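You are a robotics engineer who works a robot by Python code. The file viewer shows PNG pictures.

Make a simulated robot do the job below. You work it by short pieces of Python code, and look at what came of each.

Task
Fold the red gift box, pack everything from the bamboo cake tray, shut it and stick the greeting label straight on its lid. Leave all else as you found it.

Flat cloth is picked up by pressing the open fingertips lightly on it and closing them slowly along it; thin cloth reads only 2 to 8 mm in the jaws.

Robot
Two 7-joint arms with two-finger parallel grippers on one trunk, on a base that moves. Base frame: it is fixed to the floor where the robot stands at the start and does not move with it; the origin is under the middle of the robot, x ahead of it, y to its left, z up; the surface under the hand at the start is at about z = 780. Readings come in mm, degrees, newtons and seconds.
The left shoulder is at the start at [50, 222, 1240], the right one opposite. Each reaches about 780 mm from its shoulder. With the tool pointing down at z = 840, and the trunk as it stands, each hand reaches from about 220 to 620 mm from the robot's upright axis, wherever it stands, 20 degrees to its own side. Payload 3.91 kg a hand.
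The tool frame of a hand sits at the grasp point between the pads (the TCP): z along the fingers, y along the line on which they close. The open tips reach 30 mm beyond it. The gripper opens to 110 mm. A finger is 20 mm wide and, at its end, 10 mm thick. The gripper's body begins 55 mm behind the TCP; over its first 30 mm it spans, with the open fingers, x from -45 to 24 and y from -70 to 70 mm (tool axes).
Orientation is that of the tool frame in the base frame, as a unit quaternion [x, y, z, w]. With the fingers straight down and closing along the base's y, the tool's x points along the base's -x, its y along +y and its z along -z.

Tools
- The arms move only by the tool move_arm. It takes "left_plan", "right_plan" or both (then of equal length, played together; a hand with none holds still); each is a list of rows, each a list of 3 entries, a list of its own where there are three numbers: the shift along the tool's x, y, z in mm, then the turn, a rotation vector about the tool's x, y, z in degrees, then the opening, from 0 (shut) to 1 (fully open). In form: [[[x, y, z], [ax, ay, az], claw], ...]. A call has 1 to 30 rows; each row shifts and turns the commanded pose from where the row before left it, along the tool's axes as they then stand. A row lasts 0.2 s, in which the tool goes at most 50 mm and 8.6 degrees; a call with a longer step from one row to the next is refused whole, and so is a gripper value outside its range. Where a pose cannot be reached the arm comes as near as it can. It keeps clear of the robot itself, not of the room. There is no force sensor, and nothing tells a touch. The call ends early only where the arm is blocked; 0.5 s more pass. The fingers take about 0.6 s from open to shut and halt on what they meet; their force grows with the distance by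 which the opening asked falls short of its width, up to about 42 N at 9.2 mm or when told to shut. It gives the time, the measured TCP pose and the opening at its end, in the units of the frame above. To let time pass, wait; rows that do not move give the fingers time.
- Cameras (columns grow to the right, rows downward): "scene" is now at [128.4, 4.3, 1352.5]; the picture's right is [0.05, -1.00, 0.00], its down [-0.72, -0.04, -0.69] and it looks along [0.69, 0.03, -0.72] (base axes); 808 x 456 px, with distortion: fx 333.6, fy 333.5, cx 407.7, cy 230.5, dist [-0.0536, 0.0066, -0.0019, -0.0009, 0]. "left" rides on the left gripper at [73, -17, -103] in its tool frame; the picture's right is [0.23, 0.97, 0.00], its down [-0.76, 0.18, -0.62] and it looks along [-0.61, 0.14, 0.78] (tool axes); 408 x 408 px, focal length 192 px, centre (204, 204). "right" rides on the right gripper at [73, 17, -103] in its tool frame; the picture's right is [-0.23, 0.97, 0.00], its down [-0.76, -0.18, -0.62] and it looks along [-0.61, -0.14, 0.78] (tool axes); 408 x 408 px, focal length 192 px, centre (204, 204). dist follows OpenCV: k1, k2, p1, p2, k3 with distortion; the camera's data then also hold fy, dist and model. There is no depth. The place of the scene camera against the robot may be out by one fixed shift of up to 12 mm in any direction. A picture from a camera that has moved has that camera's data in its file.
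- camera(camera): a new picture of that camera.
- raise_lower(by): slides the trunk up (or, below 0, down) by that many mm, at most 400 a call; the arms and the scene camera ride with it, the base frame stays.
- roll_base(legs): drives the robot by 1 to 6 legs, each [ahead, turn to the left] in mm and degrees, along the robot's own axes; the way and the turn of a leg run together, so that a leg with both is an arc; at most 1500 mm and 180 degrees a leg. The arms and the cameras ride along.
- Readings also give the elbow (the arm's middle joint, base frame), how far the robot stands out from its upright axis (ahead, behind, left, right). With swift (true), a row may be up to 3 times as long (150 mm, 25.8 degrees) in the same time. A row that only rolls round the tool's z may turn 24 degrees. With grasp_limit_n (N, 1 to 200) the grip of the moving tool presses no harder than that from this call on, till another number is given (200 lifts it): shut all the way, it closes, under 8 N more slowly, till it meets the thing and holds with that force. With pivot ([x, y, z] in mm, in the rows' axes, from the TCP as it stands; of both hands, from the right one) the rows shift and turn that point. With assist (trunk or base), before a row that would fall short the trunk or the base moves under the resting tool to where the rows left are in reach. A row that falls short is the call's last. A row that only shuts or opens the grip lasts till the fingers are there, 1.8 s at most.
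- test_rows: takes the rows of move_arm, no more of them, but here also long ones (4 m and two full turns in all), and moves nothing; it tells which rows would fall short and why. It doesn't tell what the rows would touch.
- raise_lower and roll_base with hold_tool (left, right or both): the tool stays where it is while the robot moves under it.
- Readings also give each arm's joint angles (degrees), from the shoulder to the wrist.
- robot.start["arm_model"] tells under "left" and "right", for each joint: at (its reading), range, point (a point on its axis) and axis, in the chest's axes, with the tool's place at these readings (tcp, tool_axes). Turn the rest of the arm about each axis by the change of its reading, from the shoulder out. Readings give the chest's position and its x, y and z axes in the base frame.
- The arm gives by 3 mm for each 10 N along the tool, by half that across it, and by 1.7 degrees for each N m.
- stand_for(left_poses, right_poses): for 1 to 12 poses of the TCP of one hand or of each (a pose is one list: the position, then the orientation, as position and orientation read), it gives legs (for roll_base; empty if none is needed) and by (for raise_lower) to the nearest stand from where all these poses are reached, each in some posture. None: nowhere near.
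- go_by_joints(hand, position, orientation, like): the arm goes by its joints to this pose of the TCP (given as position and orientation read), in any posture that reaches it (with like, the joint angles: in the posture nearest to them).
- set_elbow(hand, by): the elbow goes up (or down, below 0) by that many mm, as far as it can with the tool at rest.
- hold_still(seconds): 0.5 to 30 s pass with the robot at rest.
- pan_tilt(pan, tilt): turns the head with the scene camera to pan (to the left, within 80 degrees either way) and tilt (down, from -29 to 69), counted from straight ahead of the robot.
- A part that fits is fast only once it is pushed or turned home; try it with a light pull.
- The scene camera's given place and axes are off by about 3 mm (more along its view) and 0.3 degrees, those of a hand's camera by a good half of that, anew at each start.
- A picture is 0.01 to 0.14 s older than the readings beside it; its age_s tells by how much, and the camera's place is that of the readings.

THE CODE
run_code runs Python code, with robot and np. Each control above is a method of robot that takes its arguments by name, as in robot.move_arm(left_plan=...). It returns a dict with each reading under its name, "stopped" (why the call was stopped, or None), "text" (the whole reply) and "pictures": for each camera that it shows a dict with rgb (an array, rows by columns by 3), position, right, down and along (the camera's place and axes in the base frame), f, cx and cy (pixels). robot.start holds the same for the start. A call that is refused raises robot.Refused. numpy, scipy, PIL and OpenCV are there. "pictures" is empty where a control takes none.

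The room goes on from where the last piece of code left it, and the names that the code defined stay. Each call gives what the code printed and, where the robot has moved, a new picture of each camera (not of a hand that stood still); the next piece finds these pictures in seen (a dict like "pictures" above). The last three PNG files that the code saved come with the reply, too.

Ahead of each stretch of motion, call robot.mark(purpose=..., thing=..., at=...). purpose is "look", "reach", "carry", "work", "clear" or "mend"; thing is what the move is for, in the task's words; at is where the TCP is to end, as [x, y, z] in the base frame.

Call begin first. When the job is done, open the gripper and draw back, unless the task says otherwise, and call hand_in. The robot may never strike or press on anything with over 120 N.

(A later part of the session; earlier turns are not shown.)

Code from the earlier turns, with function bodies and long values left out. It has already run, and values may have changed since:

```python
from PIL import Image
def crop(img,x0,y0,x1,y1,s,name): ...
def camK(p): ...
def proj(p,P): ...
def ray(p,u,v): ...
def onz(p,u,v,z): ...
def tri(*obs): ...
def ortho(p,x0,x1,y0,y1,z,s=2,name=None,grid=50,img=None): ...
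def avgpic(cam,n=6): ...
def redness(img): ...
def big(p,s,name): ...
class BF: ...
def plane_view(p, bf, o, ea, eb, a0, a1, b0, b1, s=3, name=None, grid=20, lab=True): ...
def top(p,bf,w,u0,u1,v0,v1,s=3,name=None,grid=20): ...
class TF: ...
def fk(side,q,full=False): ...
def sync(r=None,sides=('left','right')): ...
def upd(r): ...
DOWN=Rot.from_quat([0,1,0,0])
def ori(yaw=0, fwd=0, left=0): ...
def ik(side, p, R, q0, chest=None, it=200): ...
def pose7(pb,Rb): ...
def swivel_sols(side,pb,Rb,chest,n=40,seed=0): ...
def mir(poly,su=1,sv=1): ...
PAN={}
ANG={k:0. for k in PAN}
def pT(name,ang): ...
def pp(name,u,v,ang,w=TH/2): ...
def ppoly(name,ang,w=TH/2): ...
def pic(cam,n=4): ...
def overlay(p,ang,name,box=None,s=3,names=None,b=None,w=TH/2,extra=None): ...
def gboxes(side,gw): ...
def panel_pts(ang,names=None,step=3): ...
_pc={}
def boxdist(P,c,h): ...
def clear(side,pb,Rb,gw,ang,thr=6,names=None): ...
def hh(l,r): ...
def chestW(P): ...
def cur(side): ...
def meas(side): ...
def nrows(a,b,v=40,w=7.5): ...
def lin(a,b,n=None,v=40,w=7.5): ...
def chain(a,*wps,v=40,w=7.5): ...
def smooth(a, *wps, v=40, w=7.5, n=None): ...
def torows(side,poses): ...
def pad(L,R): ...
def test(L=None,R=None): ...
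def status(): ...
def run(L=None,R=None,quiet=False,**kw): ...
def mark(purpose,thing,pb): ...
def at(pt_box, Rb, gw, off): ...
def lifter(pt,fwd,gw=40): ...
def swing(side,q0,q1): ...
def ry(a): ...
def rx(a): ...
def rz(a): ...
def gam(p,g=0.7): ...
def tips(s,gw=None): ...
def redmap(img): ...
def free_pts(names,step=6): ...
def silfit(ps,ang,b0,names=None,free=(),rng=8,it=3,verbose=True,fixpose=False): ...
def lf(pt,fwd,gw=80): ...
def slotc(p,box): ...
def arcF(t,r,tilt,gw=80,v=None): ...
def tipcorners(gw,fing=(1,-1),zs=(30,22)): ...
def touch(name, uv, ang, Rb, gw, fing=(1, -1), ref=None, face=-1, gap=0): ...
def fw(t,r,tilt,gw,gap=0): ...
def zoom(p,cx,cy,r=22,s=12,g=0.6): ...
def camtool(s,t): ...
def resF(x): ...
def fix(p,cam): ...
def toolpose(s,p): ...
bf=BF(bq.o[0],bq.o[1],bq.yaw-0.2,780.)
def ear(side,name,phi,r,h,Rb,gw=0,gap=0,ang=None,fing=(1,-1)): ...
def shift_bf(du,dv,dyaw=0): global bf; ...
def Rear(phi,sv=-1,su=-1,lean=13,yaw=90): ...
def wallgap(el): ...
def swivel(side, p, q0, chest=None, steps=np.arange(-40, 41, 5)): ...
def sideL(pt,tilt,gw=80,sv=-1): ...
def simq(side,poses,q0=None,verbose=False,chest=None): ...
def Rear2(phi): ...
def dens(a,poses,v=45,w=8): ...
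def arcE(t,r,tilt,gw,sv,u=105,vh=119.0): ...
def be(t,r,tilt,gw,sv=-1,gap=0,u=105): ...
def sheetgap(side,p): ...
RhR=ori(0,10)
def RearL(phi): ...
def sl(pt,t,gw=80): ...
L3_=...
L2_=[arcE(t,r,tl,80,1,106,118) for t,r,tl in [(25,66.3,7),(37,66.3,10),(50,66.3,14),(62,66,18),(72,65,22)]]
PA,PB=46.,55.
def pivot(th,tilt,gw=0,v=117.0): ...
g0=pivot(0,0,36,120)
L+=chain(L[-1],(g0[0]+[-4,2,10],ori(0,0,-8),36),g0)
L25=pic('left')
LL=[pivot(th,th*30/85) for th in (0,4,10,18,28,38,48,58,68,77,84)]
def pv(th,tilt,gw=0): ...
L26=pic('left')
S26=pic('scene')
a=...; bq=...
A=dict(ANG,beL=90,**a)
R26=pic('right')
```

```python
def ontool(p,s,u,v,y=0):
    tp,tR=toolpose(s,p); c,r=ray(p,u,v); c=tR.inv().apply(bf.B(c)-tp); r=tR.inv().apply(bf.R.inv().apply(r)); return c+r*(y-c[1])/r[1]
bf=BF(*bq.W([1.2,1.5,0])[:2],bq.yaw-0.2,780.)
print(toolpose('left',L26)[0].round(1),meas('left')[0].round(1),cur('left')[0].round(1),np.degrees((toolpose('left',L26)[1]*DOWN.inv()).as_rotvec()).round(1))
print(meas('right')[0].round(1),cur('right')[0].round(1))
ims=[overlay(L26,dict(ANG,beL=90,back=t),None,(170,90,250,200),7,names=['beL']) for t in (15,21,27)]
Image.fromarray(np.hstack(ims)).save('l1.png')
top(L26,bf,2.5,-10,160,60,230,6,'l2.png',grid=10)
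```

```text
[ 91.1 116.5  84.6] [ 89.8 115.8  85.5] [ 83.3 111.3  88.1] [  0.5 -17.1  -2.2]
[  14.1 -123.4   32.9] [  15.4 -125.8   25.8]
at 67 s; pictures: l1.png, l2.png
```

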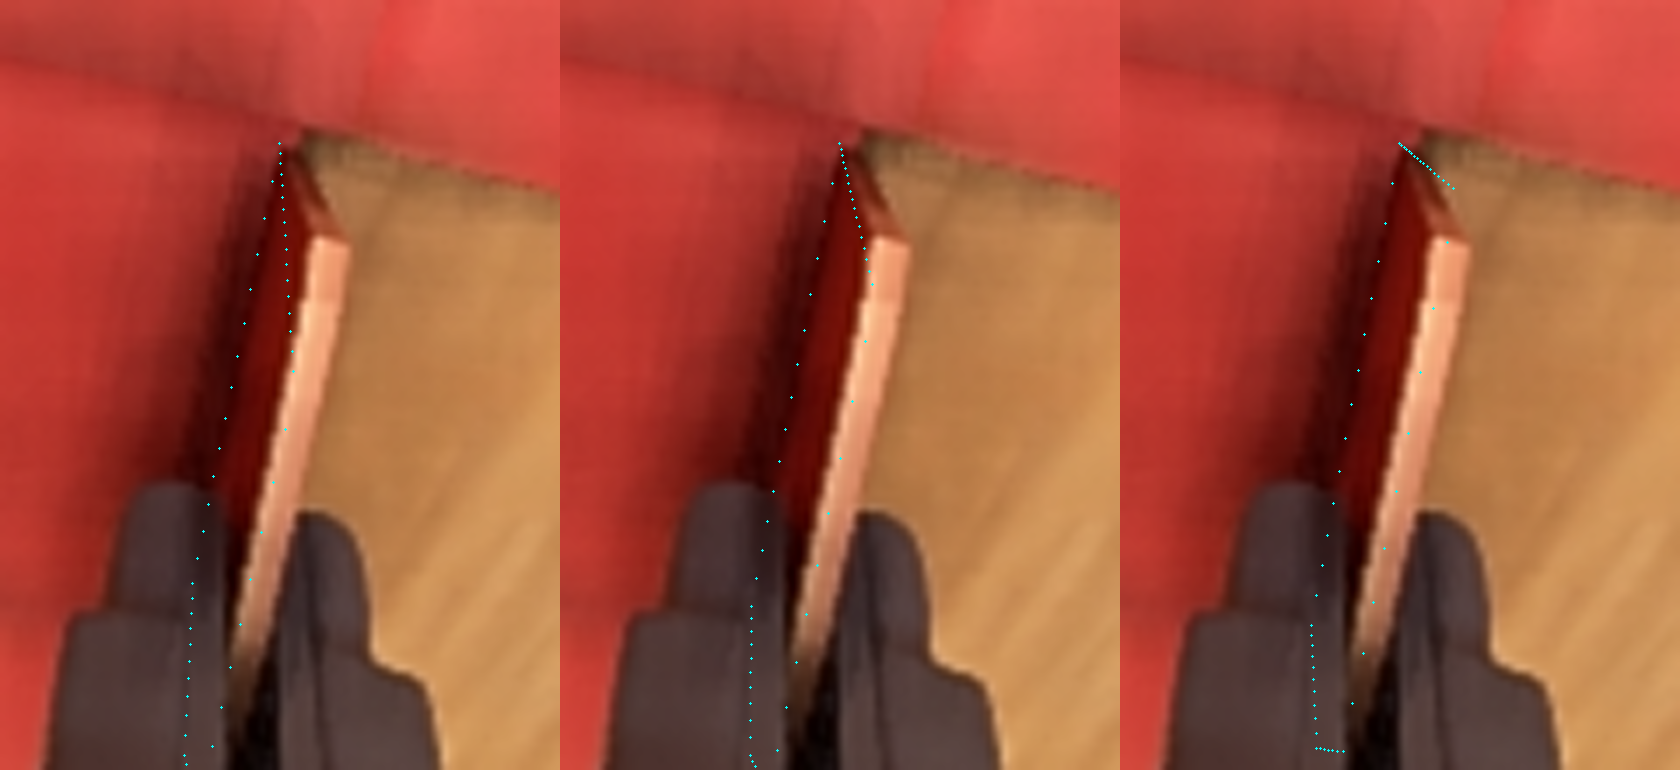

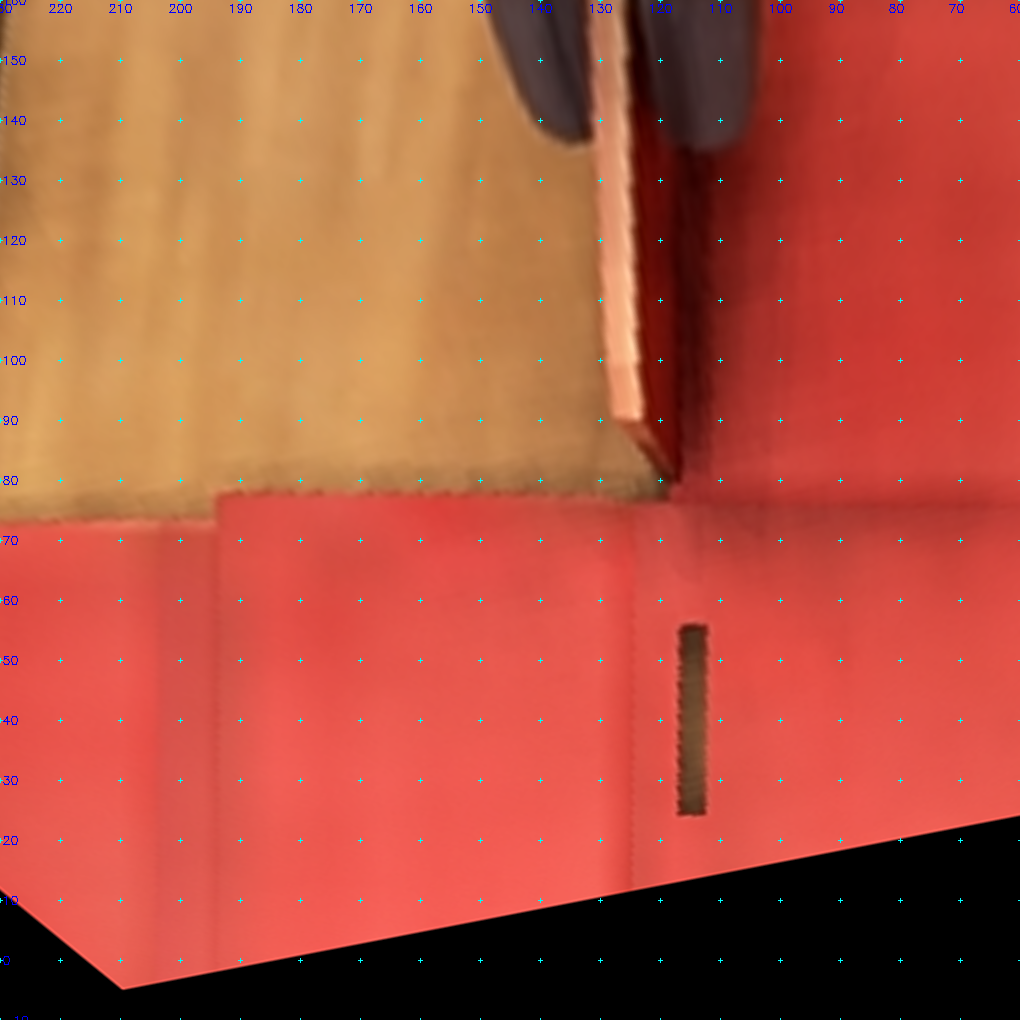

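```python
def pv(th,tilt,r=71.9,gw=0,v=116.8):
    a=np.radians(th+51.6); return at([76.5+r*np.cos(a),v,1.25+r*np.sin(a)],ori(0,tilt),gw,[0,0,15])
L1=[pv(th,th-6.5) for th in (26,31,36,41,46)]
L2_=[pv(th,tl,r) for th,tl,r in [(49,39.5,70.5),(55,39,69.5),(63,38,69),(71,37,69),(78,36,69),(84,35,69)]]
simq('left',L1+L2_)
for th,p in zip((26,31,36,41,46,49,55,63,71,78,84),L1+L2_): print(th,p[0].round(),[c for c in clear('left',*p,dict(ANG,back=th,beL=90,lid=6),thr=10) if c[0]!='beL'],[c for c in clear('right',*meas('right'),dict(ANG,back=th,beL=90,lid=6),thr=10) if c[0] not in('base','table','sideR','spineR')])
test(L1+L2_)
```

```text
left wallgap  maxerr 0.1 qmin [  78.   28. -130.   96. -159.   52.  -88.] qmax [  88.   30. -126.  112. -122.   68.  -58.] end [  78.   29. -130.  111. -158.   68.  -58.]
26 [ 87. 117.  86.] [] []
31 [ 80. 117.  86.] [] []
36 [ 72. 117.  86.] [] []
41 [ 65. 117.  85.] [] []
46 [ 57. 117.  84.] [] []
49 [ 54. 117.  82.] [] []
55 [ 47. 117.  80.] [] []
63 [ 39. 117.  76.] [] []
71 [ 30. 117.  71.] [] []
78 [ 24. 117.  67.] [] []
84 [ 19. 117.  62.] [] []
test 11 rows: every row is in reach
at 67 s; pictures: scene
```

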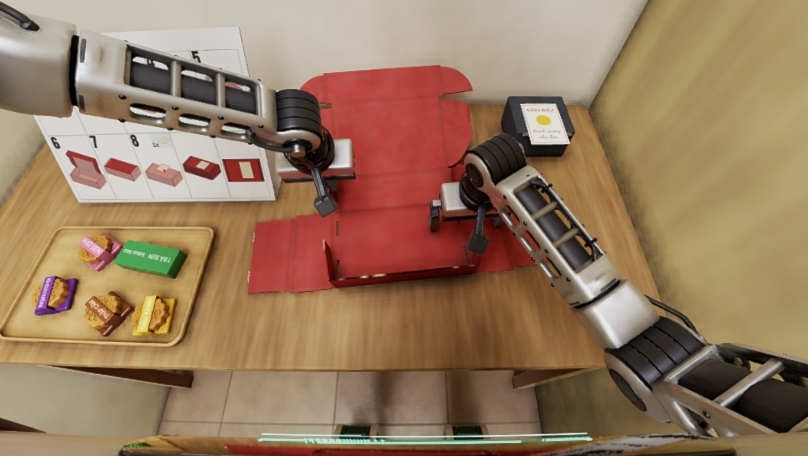

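```python
mark("work","red gift box, back wall",L2_[-2][0])
run(L1)
run([pv(47,40,71.3)]+L2_[:-1],grasp_limit_n=5)
L27=pic('left'); S27=pic('scene'); R27=pic('right')
bq,a=silfit([S27],dict(ANG,back=74,lid=6,beL=90),bf,names=['sideL','innerL','tuck','teR','teL','dustR','innerR','dustL'],free=('back','lid'),rng=20,it=6); print(a)
A=dict(ANG,beL=90,**a)
overlay(S27,A,'m1.png',(200,0,600,300),3.5,b=bq)
overlay(L27,A,'m2.png',(60,0,360,240),4,names=['beL','back','base','sideL'],b=bq)
```

```text
left meas [ 59.8 116.2  85. ] err [ 2.4 -0.6  0.9] rot [ 0.1 -0.6 -0. ] w 2.4 q [  81.   30. -128.  109. -160.   67.  -61.] elbow [ 590.  403. 1186.]
right meas [  14.2 -123.4   32.8] err [-1.2  2.4  7. ] rot [-0.   0.   1.7] w 109.7 q [ 18.   9. -33.  90.  13. -92.  28.] elbow [ 391. -190.  967.]
clock 68.5 chest [252.5, 78.0, 1240.9]
left meas [ 27.1 116.   69.7] err [ 3.4 -0.8  3.1] rot [ 0.  -1.8  0.4] w 2.8 q [  78.   30. -128.  111. -160.   70.  -59.] elbow [ 588.  405. 1171.]
right meas [  14.2 -123.4   32.8] err [-1.2  2.4  7. ] rot [-0.  -0.1  1.7] w 109.7 q [ 18.   9. -33.  90.  13. -92.  28.] elbow [ 391. -190.  967.]
clock 70.2 chest [251.2, 77.9, 1241.7]
fit [656.23  65.37   2.3   67.01   3.8 ] n [179] mad 0.43
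{'back': np.float64(67.01351204794906), 'lid': np.float64(3.7950865278898442)}
at 70 s; pictures: scene, left, m1.png, m2.png
```

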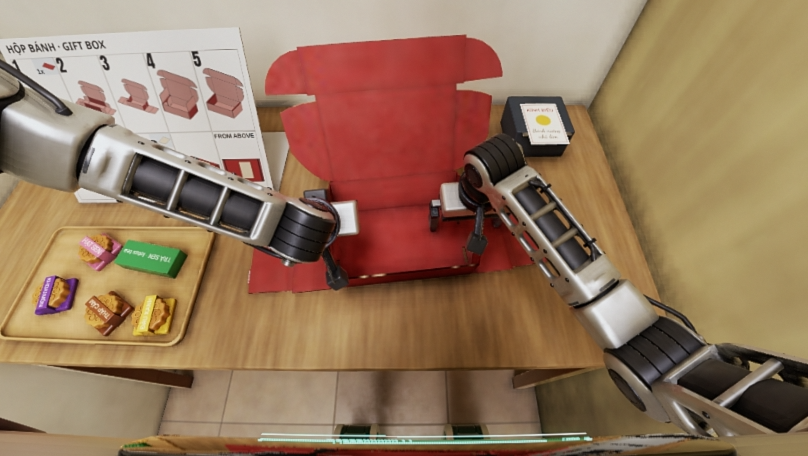

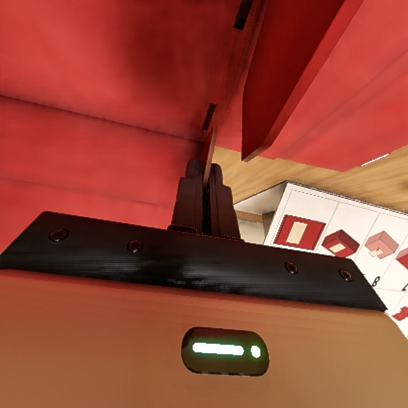

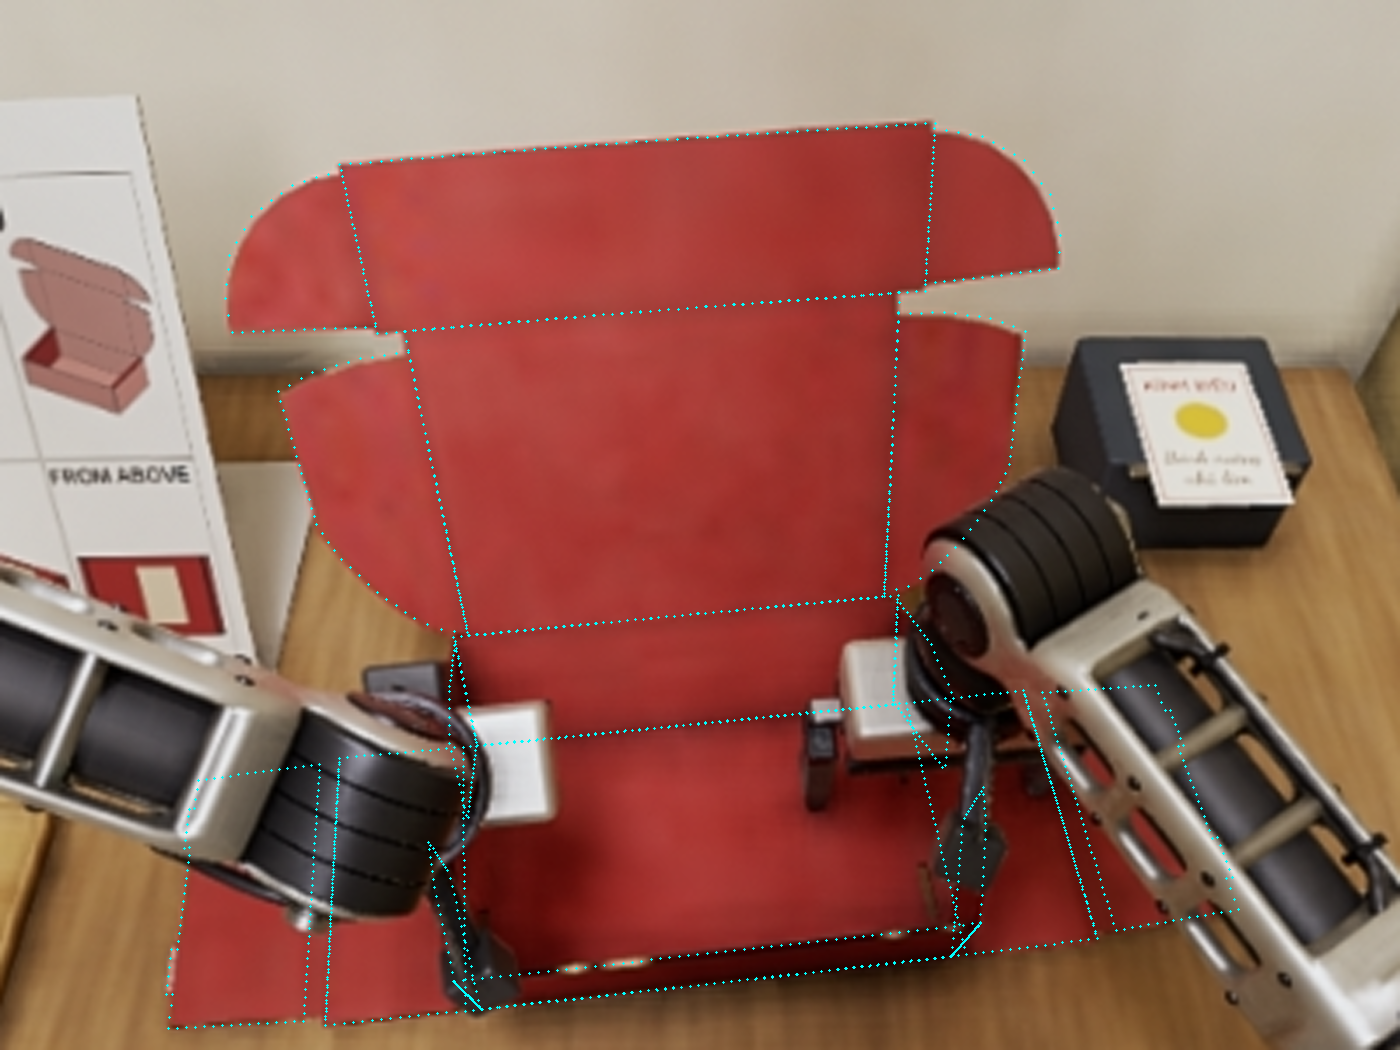

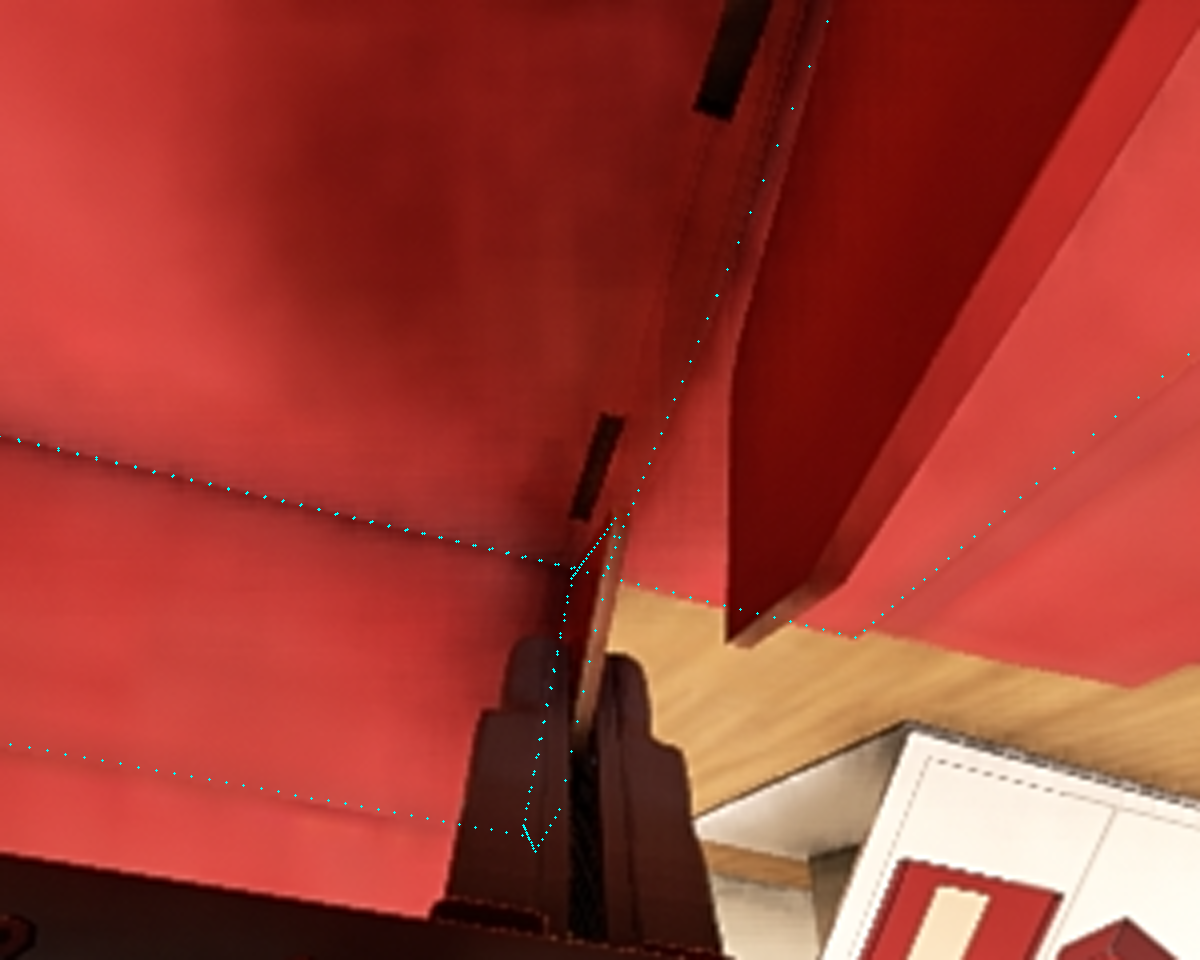

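```python
L=[pv(84,37.5,69.5),pv(90,39,70),pv(95,40,70.5)]
print([[c for c in clear('left',*p,dict(ANG,back=82,beL=90,lid=4),thr=10) if c[0]!='beL'] for p in L])
mark("work","red gift box, back wall",L[-1][0])
if 'every' in test(L): run(L)
L28=pic('left'); S28=pic('scene'); R28=pic('right')
bq,a=silfit([S28],dict(ANG,back=82,lid=4,beL=90),bf,names=['sideL','innerL','tuck','teR','teL','dustR','innerR','dustL'],free=('back','lid'),rng=20,it=6); print(a)
A=dict(ANG,beL=90,**a)
overlay(R28,A,'n1.png',(0,0,408,240),3.5,names=['beR','back','base','sideR','feR'])
overlay(L28,A,'n2.png',(60,0,360,240),4,names=['beL','back','base','sideL'])
```

```text
[[], [('feL', 'F+1', 6.8)], [('feL', 'F+1', 0.0), ('feL', 'body', 6.7)]]
test 3 rows: every row is in reach
left meas [ 10.7 117.   53.7] err [2.7 0.2 2.2] rot [-0.3 -1.1  0.3] w 2.8 q [  81.   22. -140.  111. -164.   72.  -44.] elbow [ 604.  368. 1182.]
right meas [  14.2 -123.4   32.8] err [-1.2  2.4  7. ] rot [-0.   0.   1.5] w 109.7 q [ 18.   9. -33.  90.  13. -92.  28.] elbow [ 391. -190.  967.]
clock 71.5 chest [251.5, 77.8, 1241.4]
fit [656.74  64.65   2.23  87.12  -0.71] n [158] mad 0.48
{'back': np.float64(87.1176542127445), 'lid': np.float64(-0.7084105161263029)}
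at 71 s; pictures: scene, left, n1.png, n2.png
```

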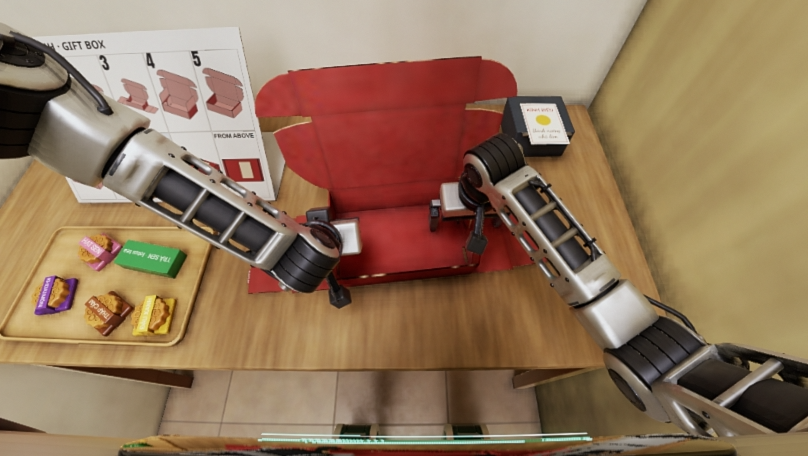

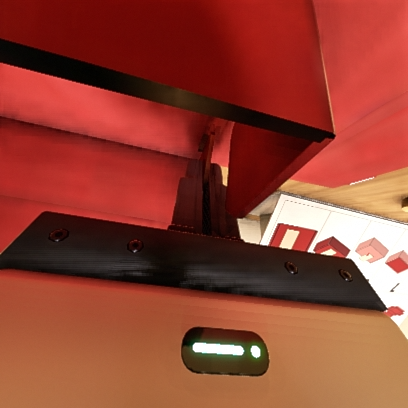

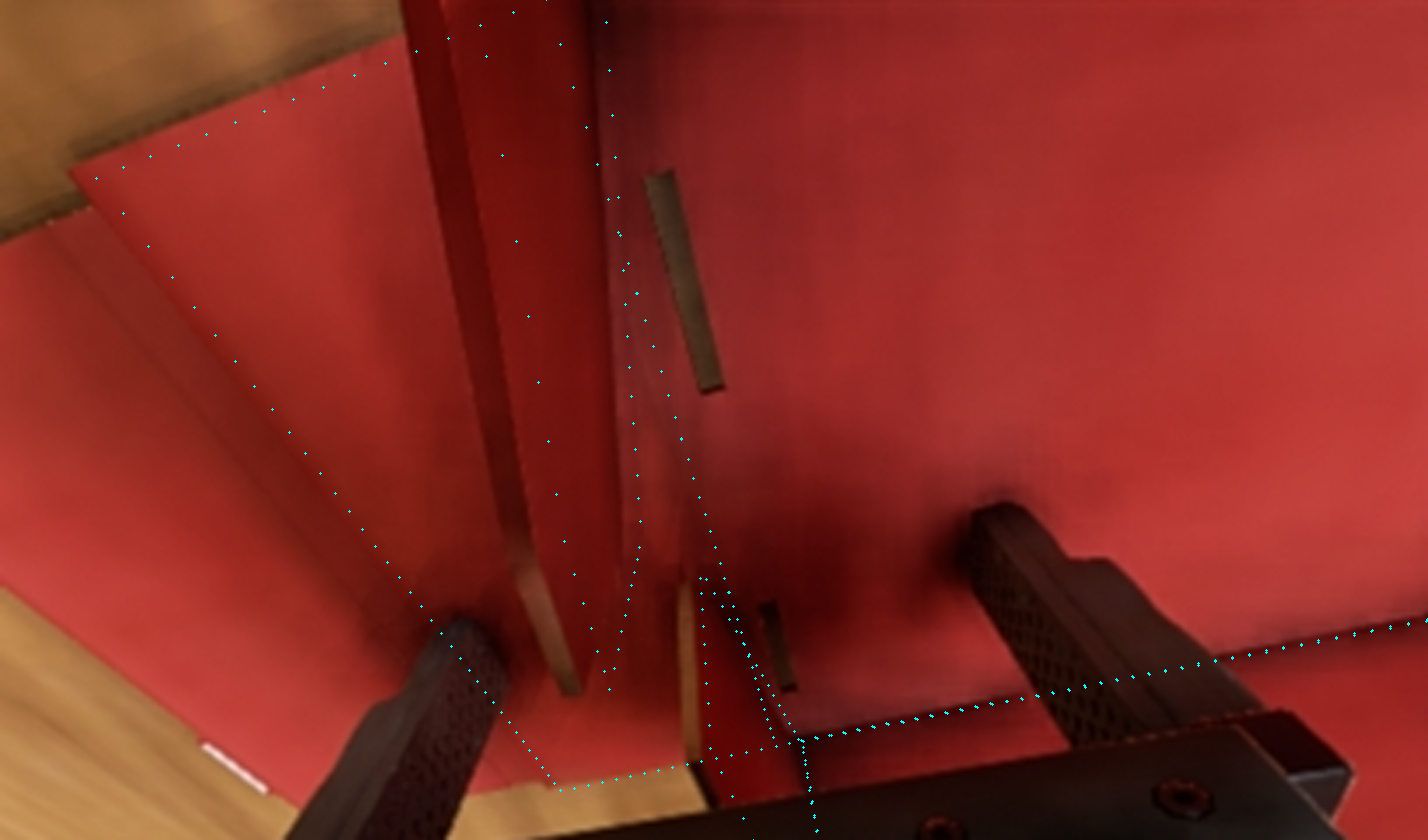

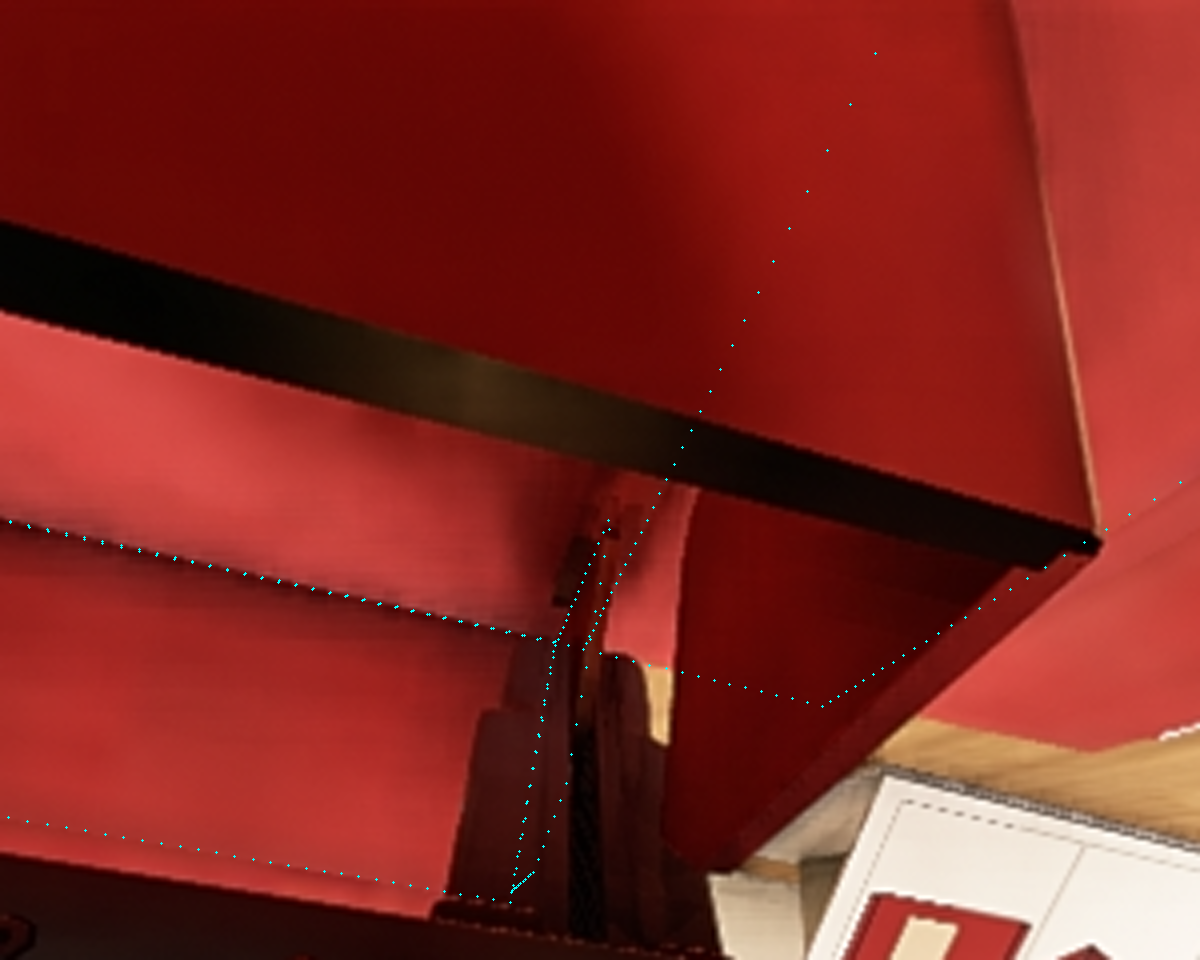

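```python
ANG.update(back=86,lid=0.5,beL=90,beR=80,feR=72)
mark("reach","red gift box, right back ear",[19,-119,30])
lp=meas('left'); 
p1=at([20,-123.5,2.8],RhR,110,[0,0,30])
def hr(w,g,v=-119.0): return at([23,v,w],RhR,g,[0,0,30])
run([cur('left')]*2,[p1,p1],grasp_limit_n=40,quiet=True)
R=[at([21,-122.5,3.6],RhR,70,[0,0,30]),hr(3.8,35,-121),hr(3.8,10,-119.5),hr(3.8,0),hr(3.8,0),hr(0,0),hr(-3,0)]
run(None,R,grasp_limit_n=40)
L29=pic('left'); S29=pic('scene'); R29=pic('right')
bq,a=silfit([S29],dict(ANG),bf,names=['sideL','innerL','tuck','teR','teL','dustR','innerR','dustL'],free=('back','lid'),rng=12,it=5); print(a)
overlay(R29,dict(ANG,beR=90),'o1.png',(0,0,408,240),3.5,names=['beR','back','base','sideR','feR'])
```

```text
left meas [ 10.1 117.5  53.4] err [2.1 0.7 1.9] rot [-0.  -0.7  0.1] w 2.4 q [  81.   22. -140.  111. -164.   71.  -44.] elbow [ 605.  369. 1181.]
right meas [  16.7 -119.1   34.2] err [-1.1 -0.1  7.7] rot [ 0.  -0.1  0.5] w 2.4 q [ 19.   8. -34.  89.  13. -92.  27.] elbow [ 395. -189.  966.]
clock 73.9 chest [251.0, 78.0, 1241.8]
fit [ 6.566e+02  6.462e+01  2.360e+00  8.770e+01 -5.500e-01] n [162] mad 0.5
{'back': np.float64(87.69866626302239), 'lid': np.float64(-0.5502097304413367)}
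at 74 s; pictures: scene, right, o1.png
```

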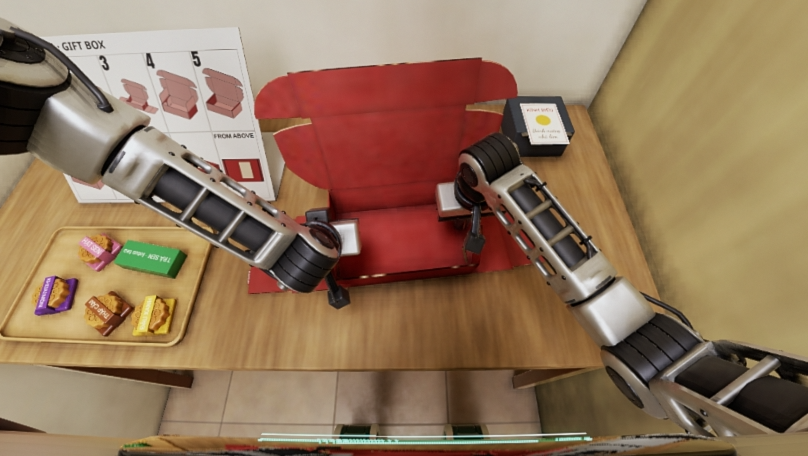

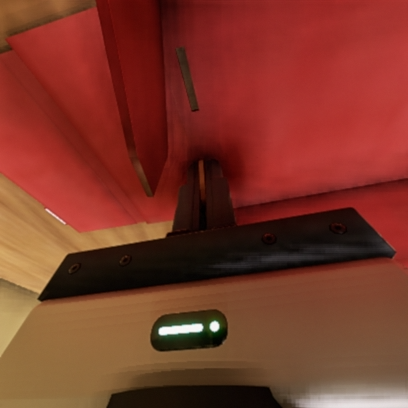

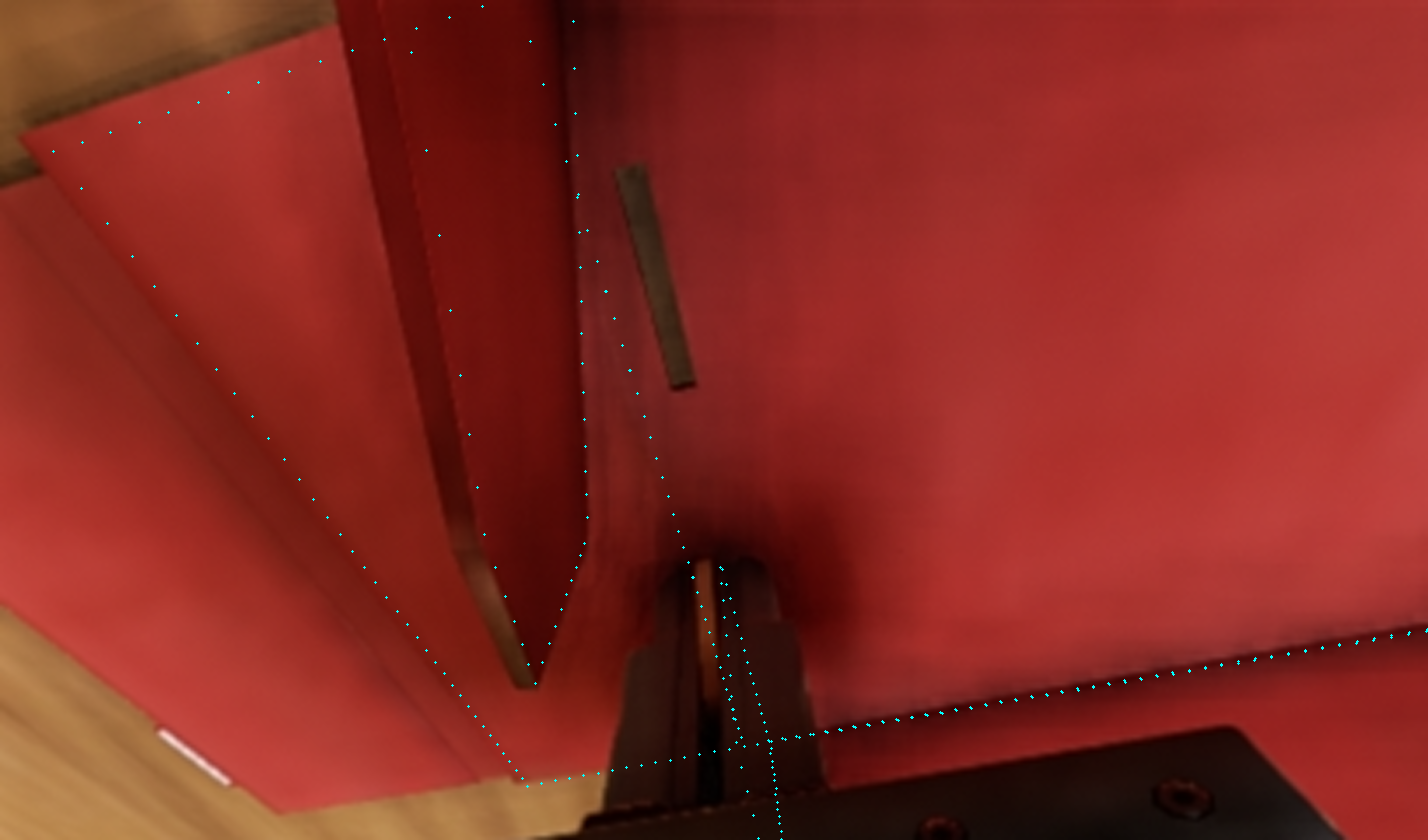

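```python
for n,sv in (('L',1),('R',-1)):
    PAN['side'+n]=('base',(0,124.4*sv),(sv,0),mir([(-78,124.4),(78,124.4),(78,193),(-78,193)],1,sv))
    PAN['spine'+n]=('side'+n,(0,193*sv),(sv,0),mir([(-74,193),(74,193),(74,203),(-74,203)],1,sv))
    PAN['inner'+n]=('spine'+n,(0,203*sv),(sv,0),mir([(-74,203),(74,203),(71,268.5),(53,268.5),(53,271.5),(29,271.5),(29,268.5),(-29,268.5),(-29,271.5),(-53,271.5),(-53,268.5),(-71,268.5)],1,sv))
_pc.clear(); ANG.update(back=87,lid=0,beL=85,beR=89)
c=cur('left'); m=meas('left')
hovS=sl([-5,277,14],3.5)
rel=(m[0]+[0,-1,0],c[1],14)
L=[rel,rel]+smooth(rel,(m[0]+[-8,0,42],ori(0,30),16),([-2,135,112],ori(0,18),30),([-5,200,95],ori(0,6,-3),70),hovS,v=38)
for p in L: print(p[0].round(),round(p[2]),sheetgap('left',p),clear('left',*p,ANG,thr=3))
simq('left',L); test(L)
```

```text
[ 10. 116.  53.] 14 132 [('feL', 'F+1', 2.8), ('beL', 'f+1', -0.5), ('beL', 'F+1', -0.5)]
[ 10. 116.  53.] 14 132 [('feL', 'F+1', 2.8), ('beL', 'f+1', -0.5), ('beL', 'F+1', -0.5)]
[  4. 117.  86.] 15 146 [('beL', 'f+1', 1.0)]
[  1. 120. 103.] 20 152 []
[ -2. 131. 112.] 28 149 []
[ -4. 157. 109.] 46 137 []
[ -5. 194.  98.] 66 128 []
[ -5. 220.  78.] 74 123 []
[ -5. 239.  46.] 80 117 []
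left wallgap  maxerr 0.0 qmin [  82.   22. -147.  103. -163.   34. -112.] qmax [ 104.   43. -138.  119.  -98.   70.  -45.] end [  95.   43. -147.  103.  -98.   34. -112.]
test 9 rows: every row is in reach
at 74 s; pictures: scene
```

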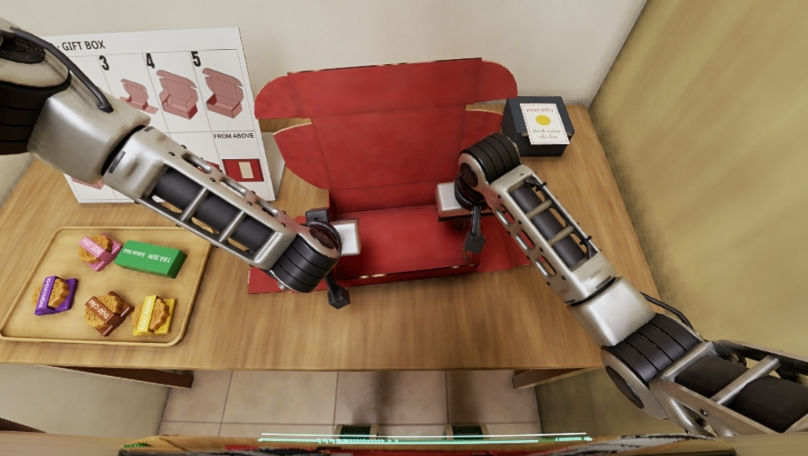

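```python
mark("reach","red gift box, left side wall",hovS[0])
run(L,grasp_limit_n=200)
L30=pic('left'); S30=pic('scene')
bq,a=silfit([S30],dict(ANG),bf,names=['tuck','teR','teL','dustR','innerR','dustL'],free=('back','lid'),rng=12,it=5); print(a)
top(L30,bf,2.5,-90,90,100,300,5,'p1.png',grid=10); print(toolpose('left',L30)[0].round(1),bf.B(L30['position']).round(1))
overlay(S30,ANG,'p2.png',(220,130,500,320),5,names=['front','feL','beL','sideL','innerL','back'])
```

```text
left meas [ -4.7 240.2  45.2] err [ 0.3  1.3 -1.2] rot [-0.2  0.1 -0.2] w 79.4 q [  80.   53. -122.  103. -106.   49. -118.] elbow [ 528.  508. 1192.]
right meas [  16.7 -119.1   34.2] err [-1.1 -0.1  7.7] rot [-0.1 -0.1  0.5] w 2.4 q [ 19.   8. -34.  90.  13. -92.  27.] elbow [ 394. -189.  966.]
clock 76.2 chest [251.7, 78.1, 1239.3]
fit [655.53  64.29   2.49  86.43   0.8 ] n [134] mad 0.48
{'back': np.float64(86.43462147881912), 'lid': np.float64(0.8010879442981587)}
[ -2.7 240.2  43.7] [-74.7 232.  146.1]
at 76 s; pictures: scene, left, p1.png, p2.png
```

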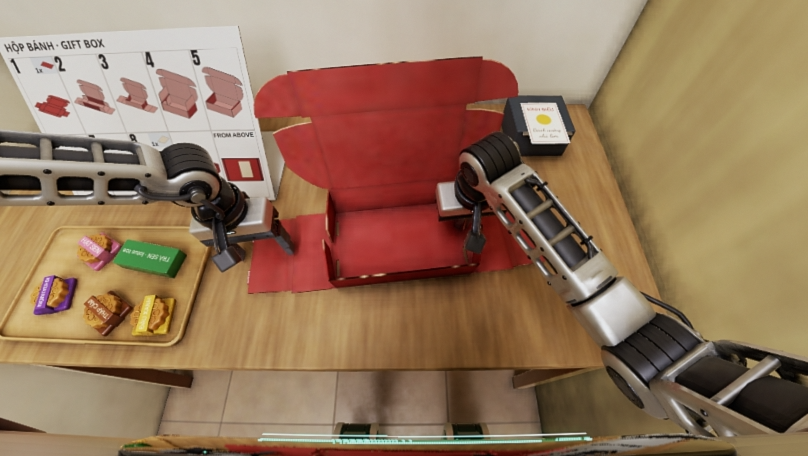

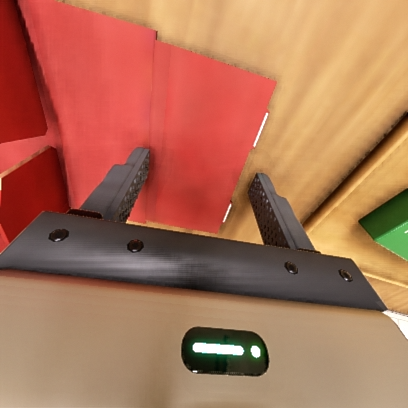

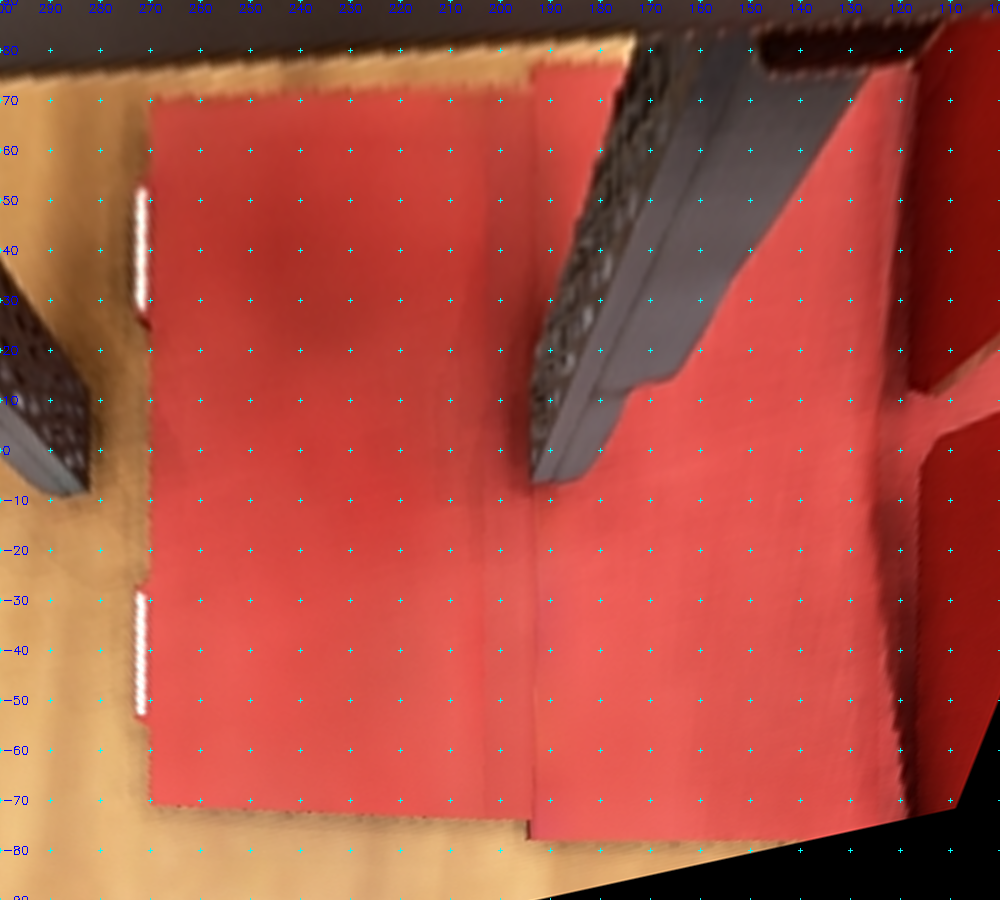

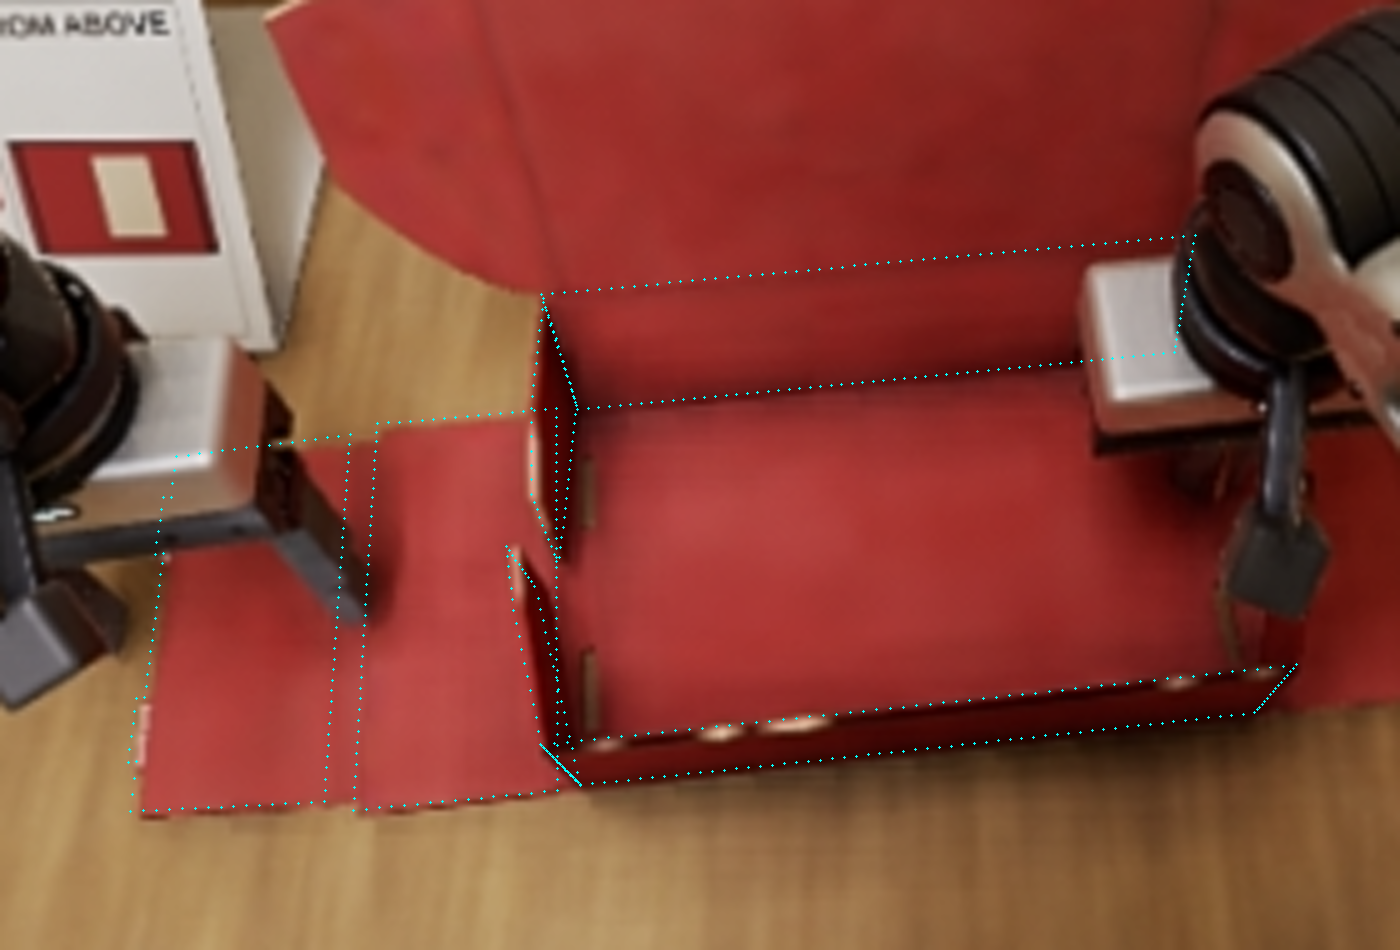

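```python
def stroke1(sv,edge,w0,u=-5):
    d=edge-268.5
    P=[(275,5,3.5),(273,w0,3.5),(269,w0,3.5),(265.5,w0,3.5),(265.2,w0+3,3.5),(264.6,10,5),(262.7,20,8),(259.2,31,11)]
    Q=[(124.4+c*np.cos(np.radians(a)),1+c*np.sin(np.radians(a)),t) for a,c,t in [(20,137,15),(29,136.5,17),(38,135.5,17),(47,134.5,15),(56,133.5,12)]]
    return [sideL([u,sv*(v+d),w],t,80,sv) for v,w,t in P],[sideL([u,sv*(v+d),w],t,80,sv) for v,w,t in Q]
La,Lb=stroke1(1,268.5,1.2)
simq('left',La+Lb); print([sheetgap('left',p) for p in La+Lb])
mark("work","red gift box, left side wall",Lb[-1][0])
if 'every' in test(La+Lb):
    run(La); L31=pic('left',1)
    overlay(L31,dict(ANG,sideL=1,spineL=12,innerL=12),'q1.png',(0,0,408,240),3,names=['sideL','spineL','innerL'])
```

```text
left wallgap  maxerr 0.0 qmin [  78.   51. -123.  101. -108.   45. -127.] qmax [  90.   62. -116.  115.  -93.   56. -112.] end [  90.   54. -116.  115.  -96.   56. -112.]
[113, 111, 111, 111, 112, 116, 118, 120, 124, 132, 139, 146, 153]
test 13 rows: every row is in reach
left meas [ -3.5 231.   64.6] err [ 1.5  5.4 -3.5] rot [0.9 0.2 0. ] w 80.4 q [  80.   57. -120.  105. -101.   47. -123.] elbow [ 512.  521. 1202.]
right meas [  16.8 -119.1   34.2] err [-1.  -0.1  7.7] rot [-0.1 -0.1  0.5] w 2.4 q [ 19.   8. -34.  90.  13. -92.  27.] elbow [ 394. -189.  966.]
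clock 78.1 chest [251.9, 79.2, 1239.8]
at 78 s; pictures: scene, left, q1.png
```

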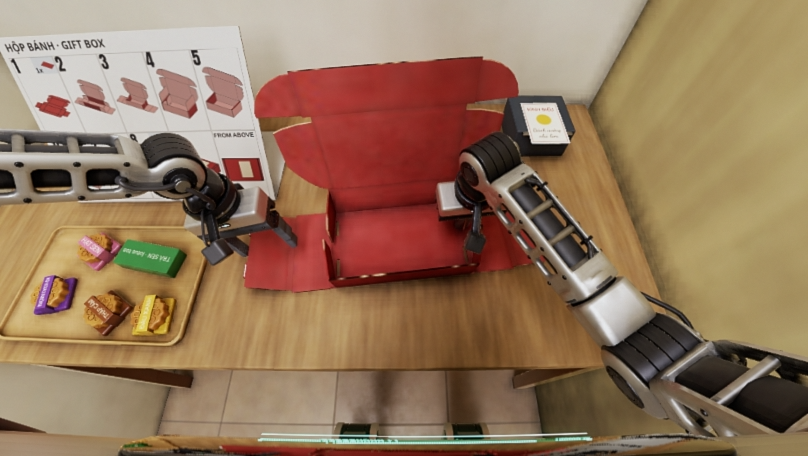

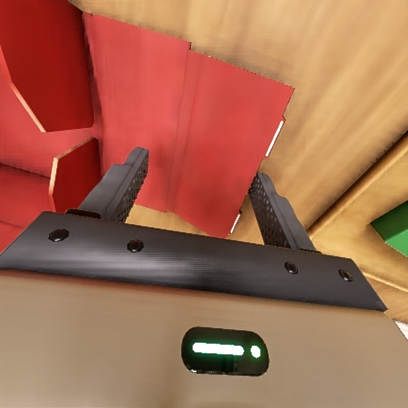

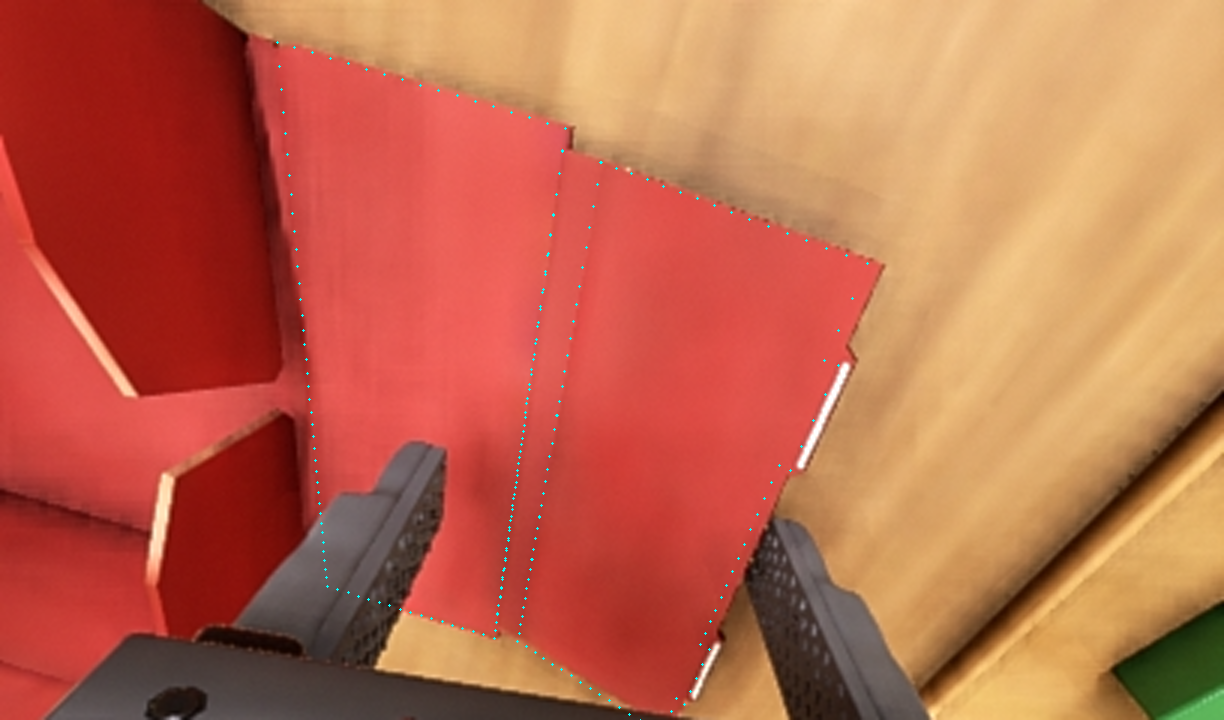

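```python
run(Lb); L32=pic('left',1); S32=pic('scene',1)
out=sl([312,-5,0],0)
def sp(v,w,t,g,sv=1,u=-5): return sideL([u,sv*v,w],t,g,sv)
L=[sp(222,101,12,80),sp(250,92,12,76),sp(285,92,12,62),sp(318,84,12,48)]
mark("reach","red gift box, left side wall",L[-1][0])
run(L); L33=pic('left'); S33=pic('scene')
a=overlay(L32,dict(ANG,sideL=34,spineL=22,innerL=20),None,(0,0,408,240),3,names=['sideL','spineL','innerL']); b=overlay(L33,dict(ANG,sideL=17,spineL=11,innerL=10),None,(0,0,408,240),3,names=['sideL','spineL','innerL'])
Image.fromarray(np.vstack([a,b])).save('r1.png')
a=overlay(S32,dict(ANG,sideL=34,spineL=22,innerL=20),None,(200,170,400,310),4,names=['sideL','spineL','innerL']); b=overlay(S33,dict(ANG,sideL=17,spineL=11,innerL=10),None,(200,170,400,310),4,names=['sideL','spineL','innerL'])
Image.fromarray(np.hstack([a,b])).save('r2.png')
```

```text
left meas [ -4.8 167.5 146.4] err [ 0.2  1.4 -2.9] rot [-0.2  0.   0.2] w 79.9 q [  89.   54. -115.  114.  -97.   56. -113.] elbow [ 528.  507. 1231.]
right meas [  16.8 -119.1   34.2] err [-1.  -0.1  7.7] rot [-0.1 -0.1  0.5] w 2.4 q [ 19.   8. -34.  89.  13. -92.  27.] elbow [ 397. -190.  965.]
clock 79.7 chest [251.5, 76.2, 1240.0]
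left meas [ -3.3 301.9 114.4] err [ 1.7  1.1 -3.9] rot [-0.2 -0.  -0. ] w 47.7 q [  85.   73. -116.  108.  -91.   53. -141.] elbow [ 449.  564. 1224.]
right meas [  16.8 -119.1   34.2] err [-1.  -0.1  7.7] rot [ 0.  -0.1  0.5] w 2.4 q [ 19.   8. -34.  89.  13. -92.  27.] elbow [ 397. -190.  965.]
clock 80.9 chest [251.6, 76.0, 1240.0]
at 81 s; pictures: scene, left, r1.png, r2.png
```

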